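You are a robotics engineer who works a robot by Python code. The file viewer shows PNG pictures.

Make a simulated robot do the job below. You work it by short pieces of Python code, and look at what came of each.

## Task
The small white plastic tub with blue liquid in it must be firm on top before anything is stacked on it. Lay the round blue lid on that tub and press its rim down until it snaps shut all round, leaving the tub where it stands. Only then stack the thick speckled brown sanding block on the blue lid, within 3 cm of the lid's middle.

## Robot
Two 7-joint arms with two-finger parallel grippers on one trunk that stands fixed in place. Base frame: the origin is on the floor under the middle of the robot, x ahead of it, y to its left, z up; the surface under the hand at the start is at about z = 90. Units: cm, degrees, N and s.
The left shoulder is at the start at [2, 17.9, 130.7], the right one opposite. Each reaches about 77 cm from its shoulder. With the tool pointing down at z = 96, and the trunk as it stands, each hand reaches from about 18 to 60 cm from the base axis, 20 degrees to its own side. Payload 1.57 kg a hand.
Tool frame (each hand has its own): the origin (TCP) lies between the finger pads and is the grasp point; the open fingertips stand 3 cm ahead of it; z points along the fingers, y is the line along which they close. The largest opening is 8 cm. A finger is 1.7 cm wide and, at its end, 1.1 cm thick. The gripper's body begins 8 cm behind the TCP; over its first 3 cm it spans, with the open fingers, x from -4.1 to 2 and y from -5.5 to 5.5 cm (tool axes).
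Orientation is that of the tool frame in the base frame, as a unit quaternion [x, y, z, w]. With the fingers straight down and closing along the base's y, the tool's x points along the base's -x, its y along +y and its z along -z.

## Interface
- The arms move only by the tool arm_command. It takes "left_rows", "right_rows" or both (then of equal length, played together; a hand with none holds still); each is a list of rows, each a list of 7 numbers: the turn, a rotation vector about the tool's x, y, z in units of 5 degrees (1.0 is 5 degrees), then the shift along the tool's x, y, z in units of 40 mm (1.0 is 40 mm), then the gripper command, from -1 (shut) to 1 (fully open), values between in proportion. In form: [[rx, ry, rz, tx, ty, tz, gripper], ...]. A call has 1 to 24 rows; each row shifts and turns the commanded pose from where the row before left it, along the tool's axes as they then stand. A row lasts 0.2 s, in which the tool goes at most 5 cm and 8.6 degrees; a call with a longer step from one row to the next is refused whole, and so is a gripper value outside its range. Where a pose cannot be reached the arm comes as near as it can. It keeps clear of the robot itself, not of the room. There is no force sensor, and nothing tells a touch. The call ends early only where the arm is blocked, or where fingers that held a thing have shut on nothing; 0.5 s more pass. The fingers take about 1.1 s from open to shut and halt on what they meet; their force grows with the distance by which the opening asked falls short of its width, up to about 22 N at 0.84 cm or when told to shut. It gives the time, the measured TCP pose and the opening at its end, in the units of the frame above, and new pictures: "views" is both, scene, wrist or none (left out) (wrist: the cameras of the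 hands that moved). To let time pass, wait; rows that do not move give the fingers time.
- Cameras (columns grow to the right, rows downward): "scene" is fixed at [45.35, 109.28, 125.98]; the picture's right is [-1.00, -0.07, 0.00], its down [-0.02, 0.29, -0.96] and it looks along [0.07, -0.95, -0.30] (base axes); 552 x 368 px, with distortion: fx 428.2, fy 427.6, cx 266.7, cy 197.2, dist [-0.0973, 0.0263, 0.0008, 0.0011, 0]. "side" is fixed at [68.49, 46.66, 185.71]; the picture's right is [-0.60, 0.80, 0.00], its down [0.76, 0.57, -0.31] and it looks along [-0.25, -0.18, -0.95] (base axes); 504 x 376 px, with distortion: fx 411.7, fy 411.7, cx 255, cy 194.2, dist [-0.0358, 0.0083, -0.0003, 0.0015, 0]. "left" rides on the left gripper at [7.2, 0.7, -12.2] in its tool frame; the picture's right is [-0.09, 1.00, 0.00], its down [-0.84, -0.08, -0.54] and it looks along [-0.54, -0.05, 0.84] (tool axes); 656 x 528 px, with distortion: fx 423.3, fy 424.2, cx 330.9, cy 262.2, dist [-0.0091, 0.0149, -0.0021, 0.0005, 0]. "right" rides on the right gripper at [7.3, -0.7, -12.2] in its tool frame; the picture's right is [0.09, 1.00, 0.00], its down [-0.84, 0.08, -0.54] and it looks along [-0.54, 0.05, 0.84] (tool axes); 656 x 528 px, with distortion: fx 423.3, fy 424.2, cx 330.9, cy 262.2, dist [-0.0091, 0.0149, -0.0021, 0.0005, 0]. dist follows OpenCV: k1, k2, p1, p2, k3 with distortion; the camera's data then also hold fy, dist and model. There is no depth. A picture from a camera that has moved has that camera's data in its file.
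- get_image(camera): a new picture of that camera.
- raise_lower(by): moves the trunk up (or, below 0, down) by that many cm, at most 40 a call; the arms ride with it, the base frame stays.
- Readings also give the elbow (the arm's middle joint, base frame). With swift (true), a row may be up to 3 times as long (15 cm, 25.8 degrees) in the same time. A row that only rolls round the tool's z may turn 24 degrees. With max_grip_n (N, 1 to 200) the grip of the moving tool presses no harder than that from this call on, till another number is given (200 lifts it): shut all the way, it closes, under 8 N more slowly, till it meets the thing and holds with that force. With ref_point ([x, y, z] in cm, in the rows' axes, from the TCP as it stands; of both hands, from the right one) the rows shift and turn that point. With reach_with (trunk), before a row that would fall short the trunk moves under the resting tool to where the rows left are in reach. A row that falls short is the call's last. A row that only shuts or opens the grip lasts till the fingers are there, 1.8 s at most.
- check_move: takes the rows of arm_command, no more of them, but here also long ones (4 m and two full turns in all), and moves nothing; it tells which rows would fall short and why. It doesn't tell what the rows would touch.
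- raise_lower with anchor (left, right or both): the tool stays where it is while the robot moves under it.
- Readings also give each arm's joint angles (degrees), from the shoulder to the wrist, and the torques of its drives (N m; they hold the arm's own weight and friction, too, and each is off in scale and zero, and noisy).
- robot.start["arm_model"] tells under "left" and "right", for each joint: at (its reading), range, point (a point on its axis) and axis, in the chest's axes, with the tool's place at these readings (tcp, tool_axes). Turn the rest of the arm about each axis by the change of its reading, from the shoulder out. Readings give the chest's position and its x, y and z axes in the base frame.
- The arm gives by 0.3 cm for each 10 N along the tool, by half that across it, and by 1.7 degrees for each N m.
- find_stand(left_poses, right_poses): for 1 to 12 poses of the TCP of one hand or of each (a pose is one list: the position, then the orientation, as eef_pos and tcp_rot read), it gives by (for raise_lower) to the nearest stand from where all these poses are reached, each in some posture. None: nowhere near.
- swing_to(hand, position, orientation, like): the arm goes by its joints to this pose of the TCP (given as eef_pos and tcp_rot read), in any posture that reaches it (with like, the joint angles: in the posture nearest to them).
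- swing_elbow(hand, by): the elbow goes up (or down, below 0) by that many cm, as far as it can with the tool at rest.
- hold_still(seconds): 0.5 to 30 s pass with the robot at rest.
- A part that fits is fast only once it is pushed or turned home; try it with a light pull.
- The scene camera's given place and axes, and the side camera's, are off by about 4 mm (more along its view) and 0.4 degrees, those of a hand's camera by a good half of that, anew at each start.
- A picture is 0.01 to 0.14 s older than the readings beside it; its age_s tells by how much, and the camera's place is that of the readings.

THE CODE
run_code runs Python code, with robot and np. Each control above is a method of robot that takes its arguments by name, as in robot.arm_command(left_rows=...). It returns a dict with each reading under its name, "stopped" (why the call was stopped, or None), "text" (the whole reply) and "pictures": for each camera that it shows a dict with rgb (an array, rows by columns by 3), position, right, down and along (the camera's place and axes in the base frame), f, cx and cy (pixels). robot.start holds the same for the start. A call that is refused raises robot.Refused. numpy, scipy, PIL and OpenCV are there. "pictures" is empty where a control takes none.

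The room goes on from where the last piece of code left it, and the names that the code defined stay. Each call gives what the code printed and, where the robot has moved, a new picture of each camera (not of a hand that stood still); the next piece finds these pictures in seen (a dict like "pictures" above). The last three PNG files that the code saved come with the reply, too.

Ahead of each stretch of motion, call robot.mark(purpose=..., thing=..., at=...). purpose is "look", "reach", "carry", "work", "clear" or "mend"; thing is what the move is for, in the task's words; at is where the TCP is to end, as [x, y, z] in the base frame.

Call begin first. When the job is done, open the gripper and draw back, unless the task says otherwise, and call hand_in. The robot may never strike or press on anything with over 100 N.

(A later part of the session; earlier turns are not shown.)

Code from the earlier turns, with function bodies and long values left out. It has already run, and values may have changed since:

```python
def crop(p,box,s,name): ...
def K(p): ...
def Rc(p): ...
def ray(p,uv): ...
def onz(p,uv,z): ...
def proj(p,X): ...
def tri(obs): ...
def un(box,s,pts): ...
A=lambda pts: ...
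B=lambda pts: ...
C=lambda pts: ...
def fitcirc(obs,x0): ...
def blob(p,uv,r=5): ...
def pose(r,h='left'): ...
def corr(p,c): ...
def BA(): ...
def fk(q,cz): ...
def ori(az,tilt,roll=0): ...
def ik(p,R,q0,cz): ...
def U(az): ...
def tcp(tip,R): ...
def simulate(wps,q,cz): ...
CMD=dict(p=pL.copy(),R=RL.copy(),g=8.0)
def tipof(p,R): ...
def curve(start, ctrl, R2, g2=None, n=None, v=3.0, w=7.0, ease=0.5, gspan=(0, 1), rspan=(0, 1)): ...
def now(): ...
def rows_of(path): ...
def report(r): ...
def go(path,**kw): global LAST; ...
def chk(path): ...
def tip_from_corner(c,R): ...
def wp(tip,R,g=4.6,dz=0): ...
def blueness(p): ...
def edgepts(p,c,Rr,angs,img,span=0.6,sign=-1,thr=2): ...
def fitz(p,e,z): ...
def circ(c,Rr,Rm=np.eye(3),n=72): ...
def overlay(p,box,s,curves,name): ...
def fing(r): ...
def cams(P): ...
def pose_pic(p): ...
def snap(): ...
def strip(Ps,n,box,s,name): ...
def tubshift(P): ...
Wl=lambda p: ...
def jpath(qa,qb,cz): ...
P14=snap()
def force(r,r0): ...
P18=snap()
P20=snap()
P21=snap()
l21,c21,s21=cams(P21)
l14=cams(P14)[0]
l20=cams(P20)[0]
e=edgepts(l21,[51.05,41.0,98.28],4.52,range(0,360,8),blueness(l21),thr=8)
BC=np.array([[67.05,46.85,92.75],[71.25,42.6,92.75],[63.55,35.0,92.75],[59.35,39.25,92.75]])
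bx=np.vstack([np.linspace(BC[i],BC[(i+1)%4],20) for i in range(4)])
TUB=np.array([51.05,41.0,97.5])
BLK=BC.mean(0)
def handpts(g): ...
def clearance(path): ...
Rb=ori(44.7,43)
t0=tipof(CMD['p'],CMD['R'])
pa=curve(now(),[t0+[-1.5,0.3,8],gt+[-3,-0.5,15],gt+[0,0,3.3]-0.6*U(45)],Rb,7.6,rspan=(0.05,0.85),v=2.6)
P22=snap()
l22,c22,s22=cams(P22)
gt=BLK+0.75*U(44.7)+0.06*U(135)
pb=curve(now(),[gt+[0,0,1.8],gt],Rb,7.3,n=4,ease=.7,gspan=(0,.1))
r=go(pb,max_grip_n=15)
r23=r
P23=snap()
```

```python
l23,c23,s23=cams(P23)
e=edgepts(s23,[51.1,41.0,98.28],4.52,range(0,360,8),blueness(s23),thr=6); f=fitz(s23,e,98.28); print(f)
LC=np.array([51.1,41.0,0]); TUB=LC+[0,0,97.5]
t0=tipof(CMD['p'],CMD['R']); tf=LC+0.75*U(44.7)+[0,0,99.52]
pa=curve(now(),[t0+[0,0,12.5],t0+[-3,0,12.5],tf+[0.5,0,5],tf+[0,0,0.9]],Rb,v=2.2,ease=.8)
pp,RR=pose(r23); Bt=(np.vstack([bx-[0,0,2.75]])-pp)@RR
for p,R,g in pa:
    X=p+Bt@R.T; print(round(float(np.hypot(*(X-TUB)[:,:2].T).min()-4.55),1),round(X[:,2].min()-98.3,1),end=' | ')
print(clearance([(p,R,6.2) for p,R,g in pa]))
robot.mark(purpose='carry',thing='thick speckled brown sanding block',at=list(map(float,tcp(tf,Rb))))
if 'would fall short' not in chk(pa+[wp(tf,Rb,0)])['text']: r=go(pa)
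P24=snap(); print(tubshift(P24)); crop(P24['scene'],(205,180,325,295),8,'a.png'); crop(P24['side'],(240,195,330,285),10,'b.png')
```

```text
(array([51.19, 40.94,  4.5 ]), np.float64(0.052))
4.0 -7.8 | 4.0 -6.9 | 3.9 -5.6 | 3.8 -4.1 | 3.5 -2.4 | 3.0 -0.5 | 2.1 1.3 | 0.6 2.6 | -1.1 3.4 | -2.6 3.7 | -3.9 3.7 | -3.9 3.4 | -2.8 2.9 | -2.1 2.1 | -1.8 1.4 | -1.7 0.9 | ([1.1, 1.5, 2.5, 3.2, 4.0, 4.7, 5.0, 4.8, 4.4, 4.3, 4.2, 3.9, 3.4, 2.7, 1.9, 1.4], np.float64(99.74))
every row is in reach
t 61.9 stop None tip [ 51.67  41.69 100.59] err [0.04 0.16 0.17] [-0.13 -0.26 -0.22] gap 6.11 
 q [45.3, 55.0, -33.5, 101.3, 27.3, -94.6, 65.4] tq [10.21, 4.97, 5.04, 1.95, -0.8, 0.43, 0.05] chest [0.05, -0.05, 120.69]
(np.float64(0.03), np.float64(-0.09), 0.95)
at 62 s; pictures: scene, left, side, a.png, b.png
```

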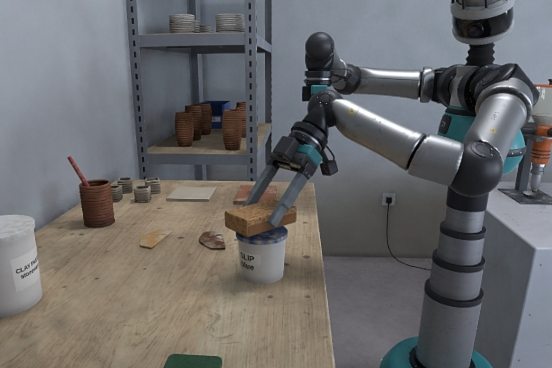

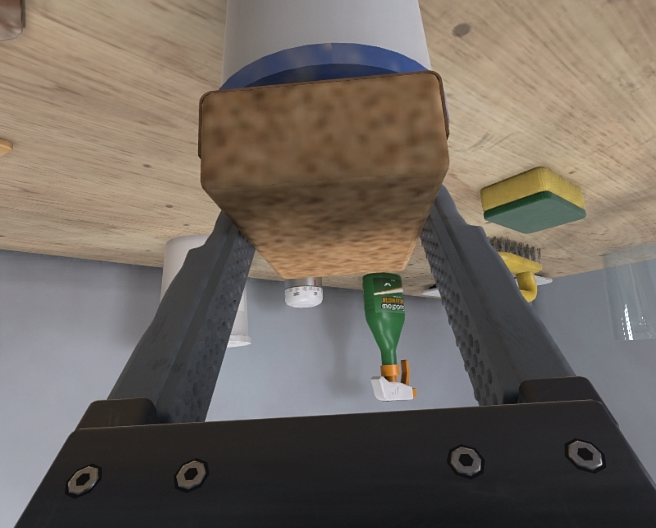

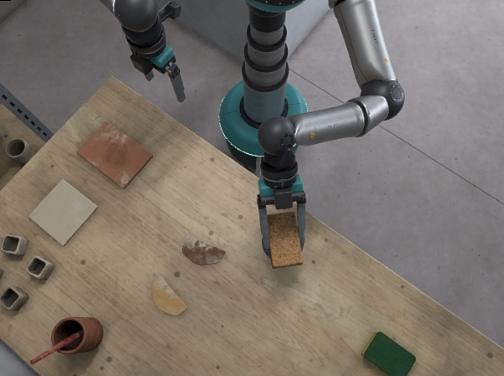

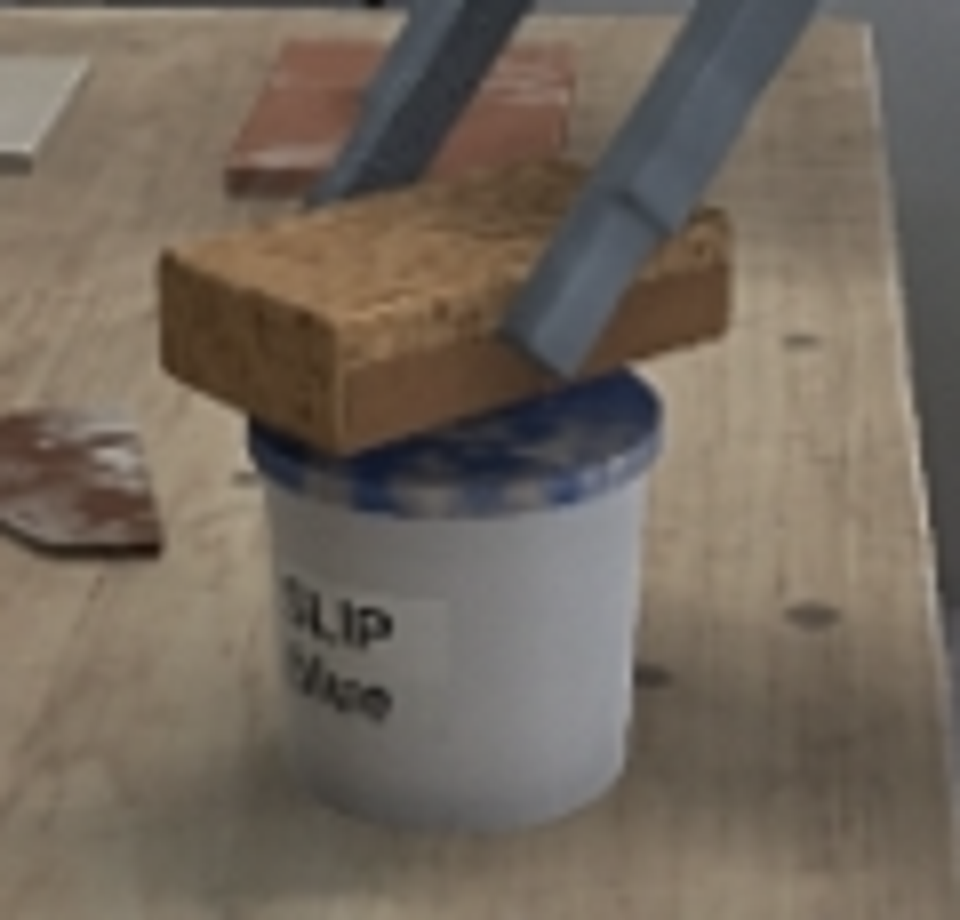

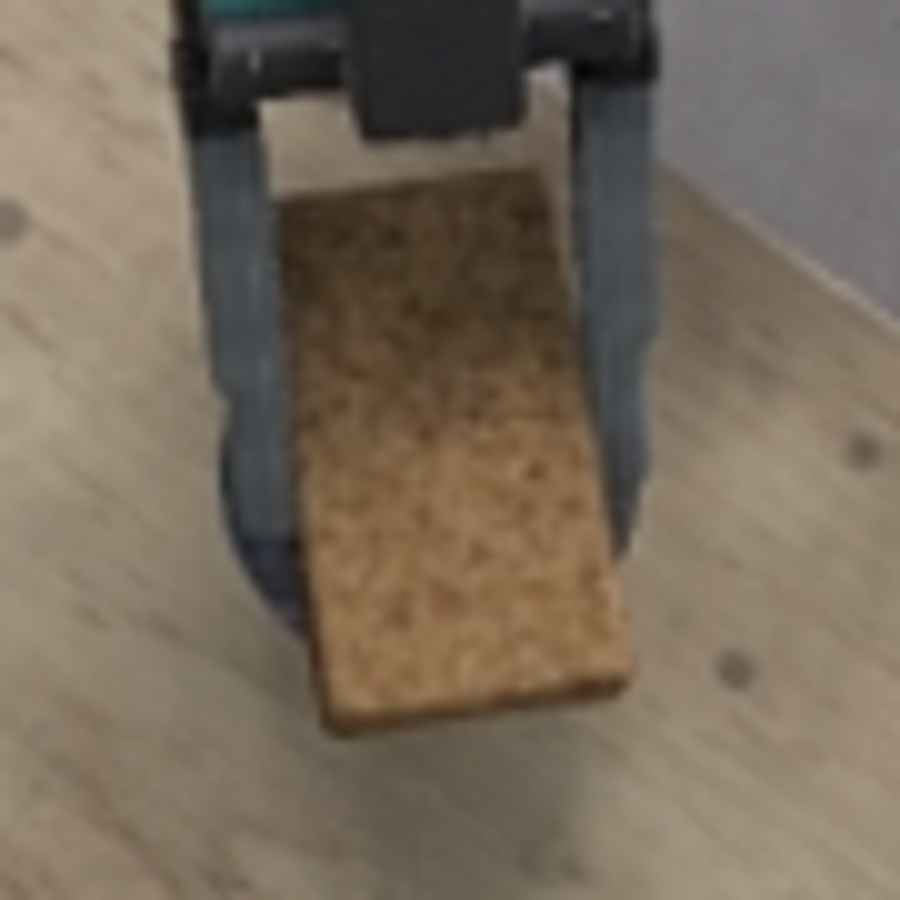

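```python
td=tf+[0.03,-0.15,-0.17]
r=go(curve(now(),[td],Rb,n=4,ease=.9))
if not r['stopped'] and tipof(*pose(r))[2]<99.62:
    pa=[(CMD['p'],CMD['R'],8.0)]; pa+=curve(pa[-1],[td-5*Rb[:,2],td-13*Rb[:,2]+[-2,1.5,2]],Rb,n=7,ease=.8)
    robot.mark(purpose='clear',thing='thick speckled brown sanding block',at=list(map(float,pa[-1][0])))
    if 'would fall short' not in chk(pa)['text']: r=go(pa)
P25=snap(); print(tubshift(P25)); crop(P25['scene'],(205,180,325,295),8,'a.png'); crop(P25['side'],(240,195,330,285),10,'b.png')
```

```text
t 62.9 stop None tip [51.66 41.53 99.7 ] err [-0.    0.15  0.35] [-0.13 -0.26 -0.22] gap 6.11 
 q [44.1, 54.6, -33.9, 101.2, 26.4, -93.7, 66.2] tq [8.15, 3.65, 3.68, 1.99, -0.1, 0.36, 0.1] chest [0.03, -0.06, 120.7]
(np.float64(0.03), np.float64(-0.09), 0.95)
at 63 s; pictures: scene, left, side, a.png, b.png
```

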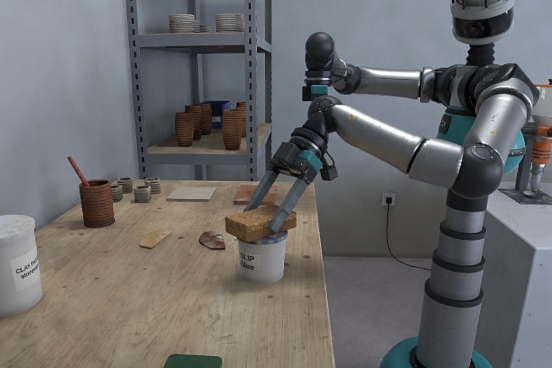

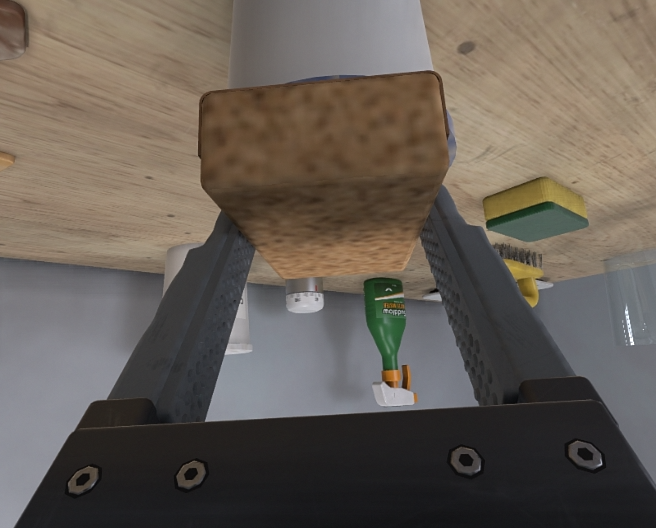

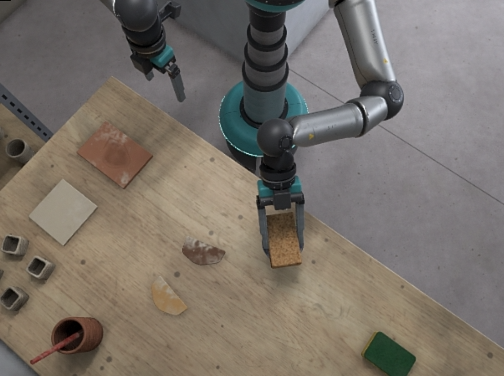

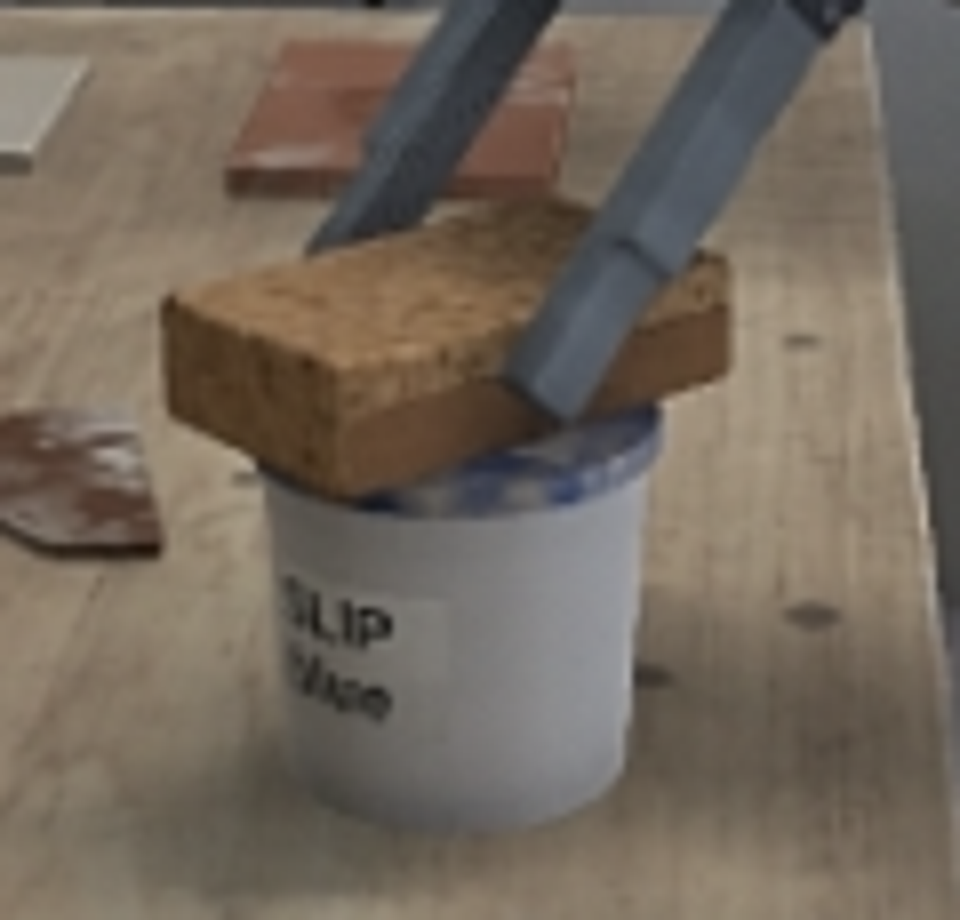

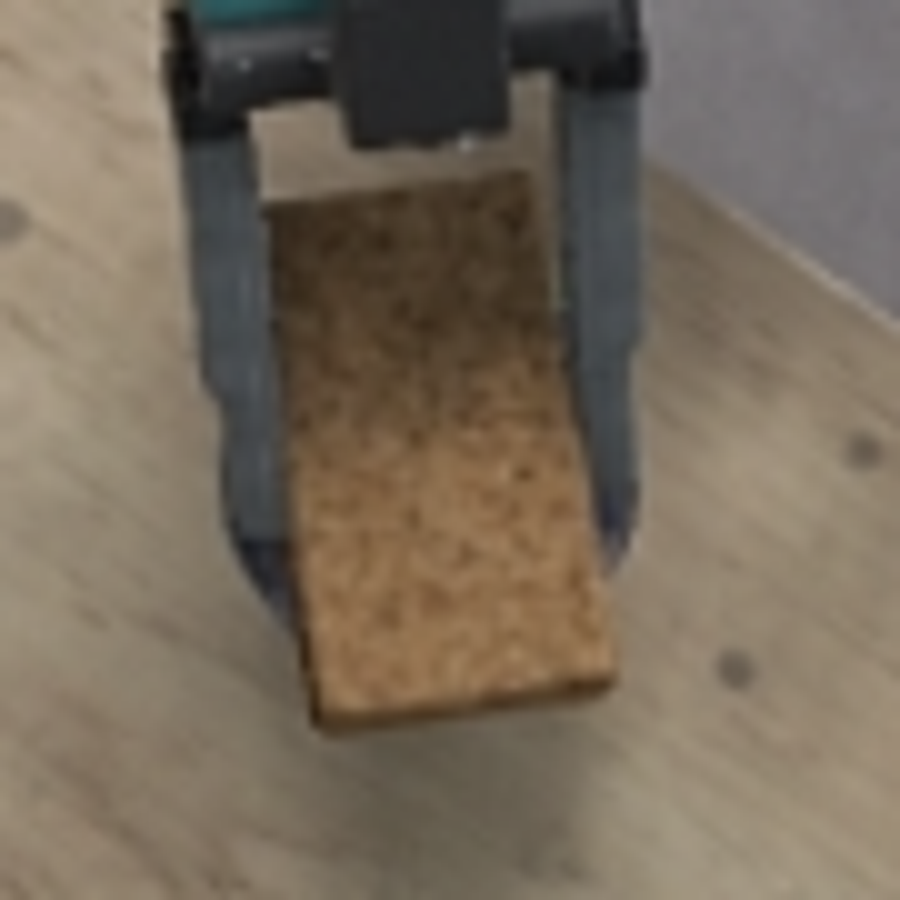

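```python
pa=[(CMD['p'],CMD['R'],8.0)]; pa+=curve(pa[-1],[td-5*Rb[:,2],td-13*Rb[:,2]+[-2,1.5,2]],Rb,n=7,ease=.8)
robot.mark(purpose='clear',thing='thick speckled brown sanding block',at=list(map(float,pa[-1][0])))
if 'would fall short' not in chk(pa)['text']: r=go(pa)
P26=snap(); print(tubshift(P26)); crop(P26['scene'],(205,180,325,295),8,'a.png'); crop(P26['side'],(240,195,330,285),10,'b.png')
```

```text
every row is in reach
t 65.6 stop None tip [ 43.39  36.78 111.02] err [0.03 0.14 0.16] [-0.11 -0.3  -0.18] gap 7.99 
 q [64.2, 64.8, -41.8, 123.6, 46.4, -115.0, 78.0] tq [9.01, 2.37, 5.04, 0.29, -0.67, 0.12, 0.01] chest [-0.07, -0.01, 120.59]
(np.float64(0.03), np.float64(-0.09), 0.95)
at 66 s; pictures: scene, left, side, a.png, b.png
```

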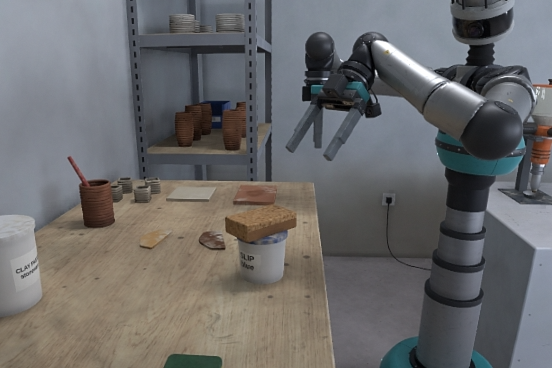

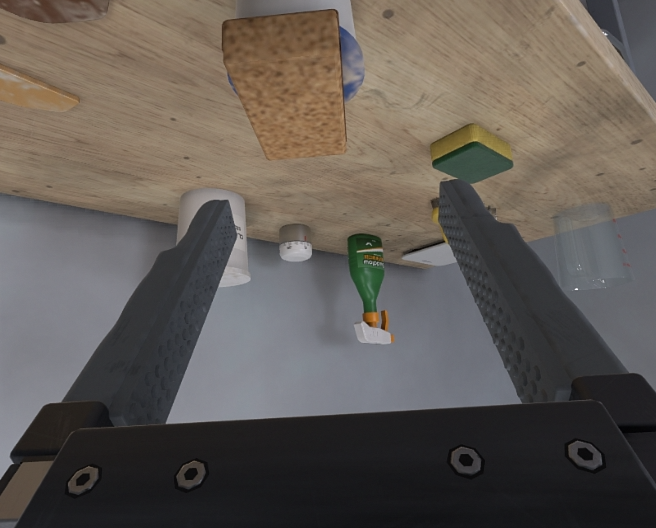

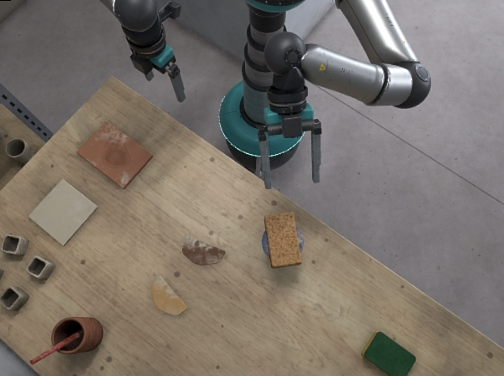

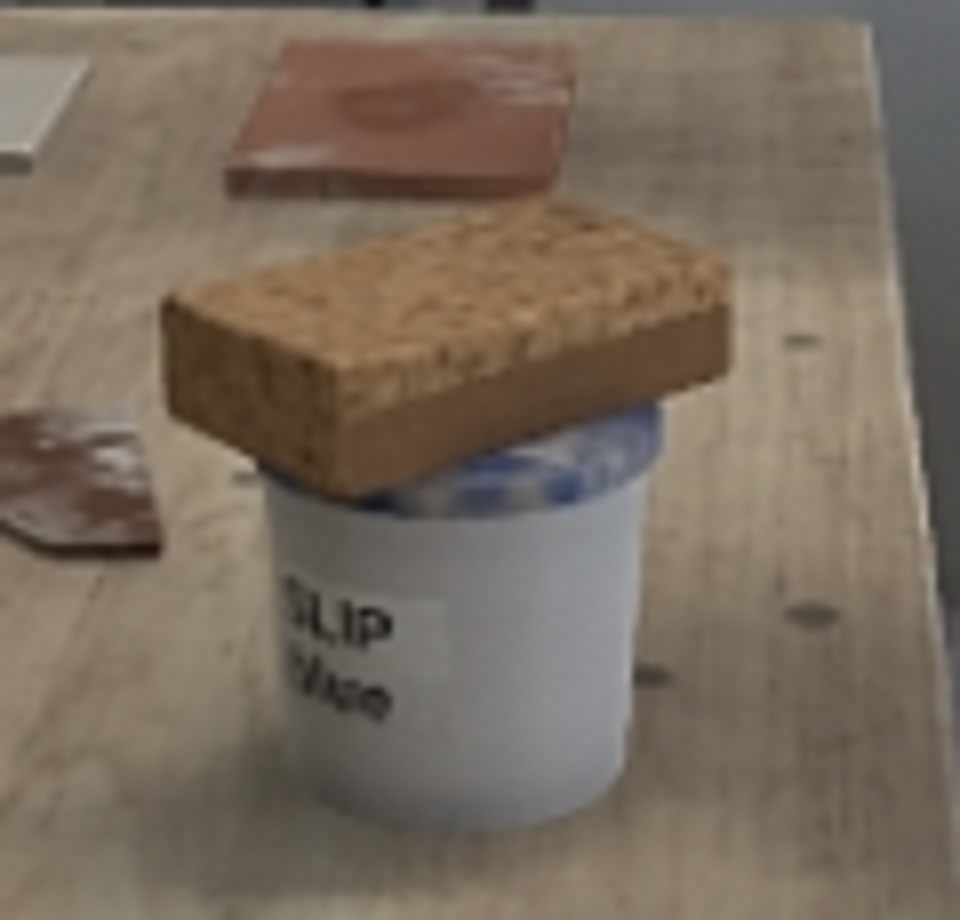

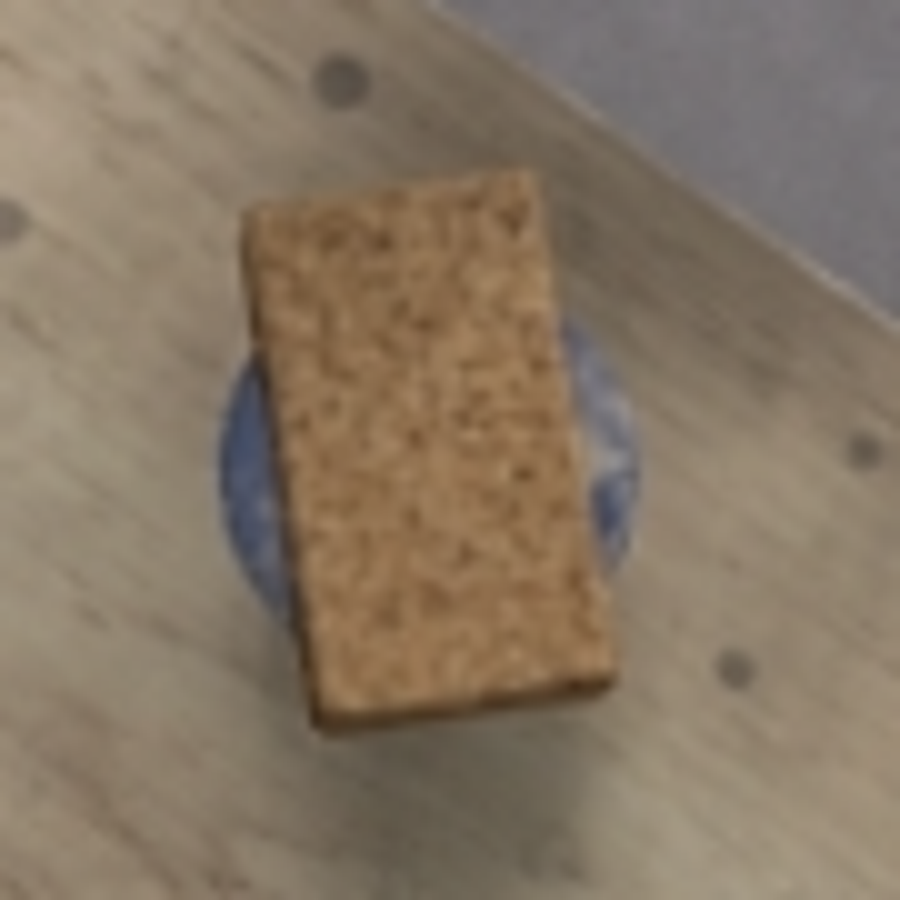

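```python
s26=cams(P26)[2]
c=onz(s26,un((240,195),10,[[245,210],[535,168],[616,668],[320,712]]),101.05).mean(0); print(c.round(2),np.hypot(*(c[:2]-f[0][:2])).round(2))
```

```text
[ 51.14  40.73 101.05] 0.22
at 66 s; pictures: none, as the robot has not moved
```

Request:
hand_in()

```text
Handed in.
```

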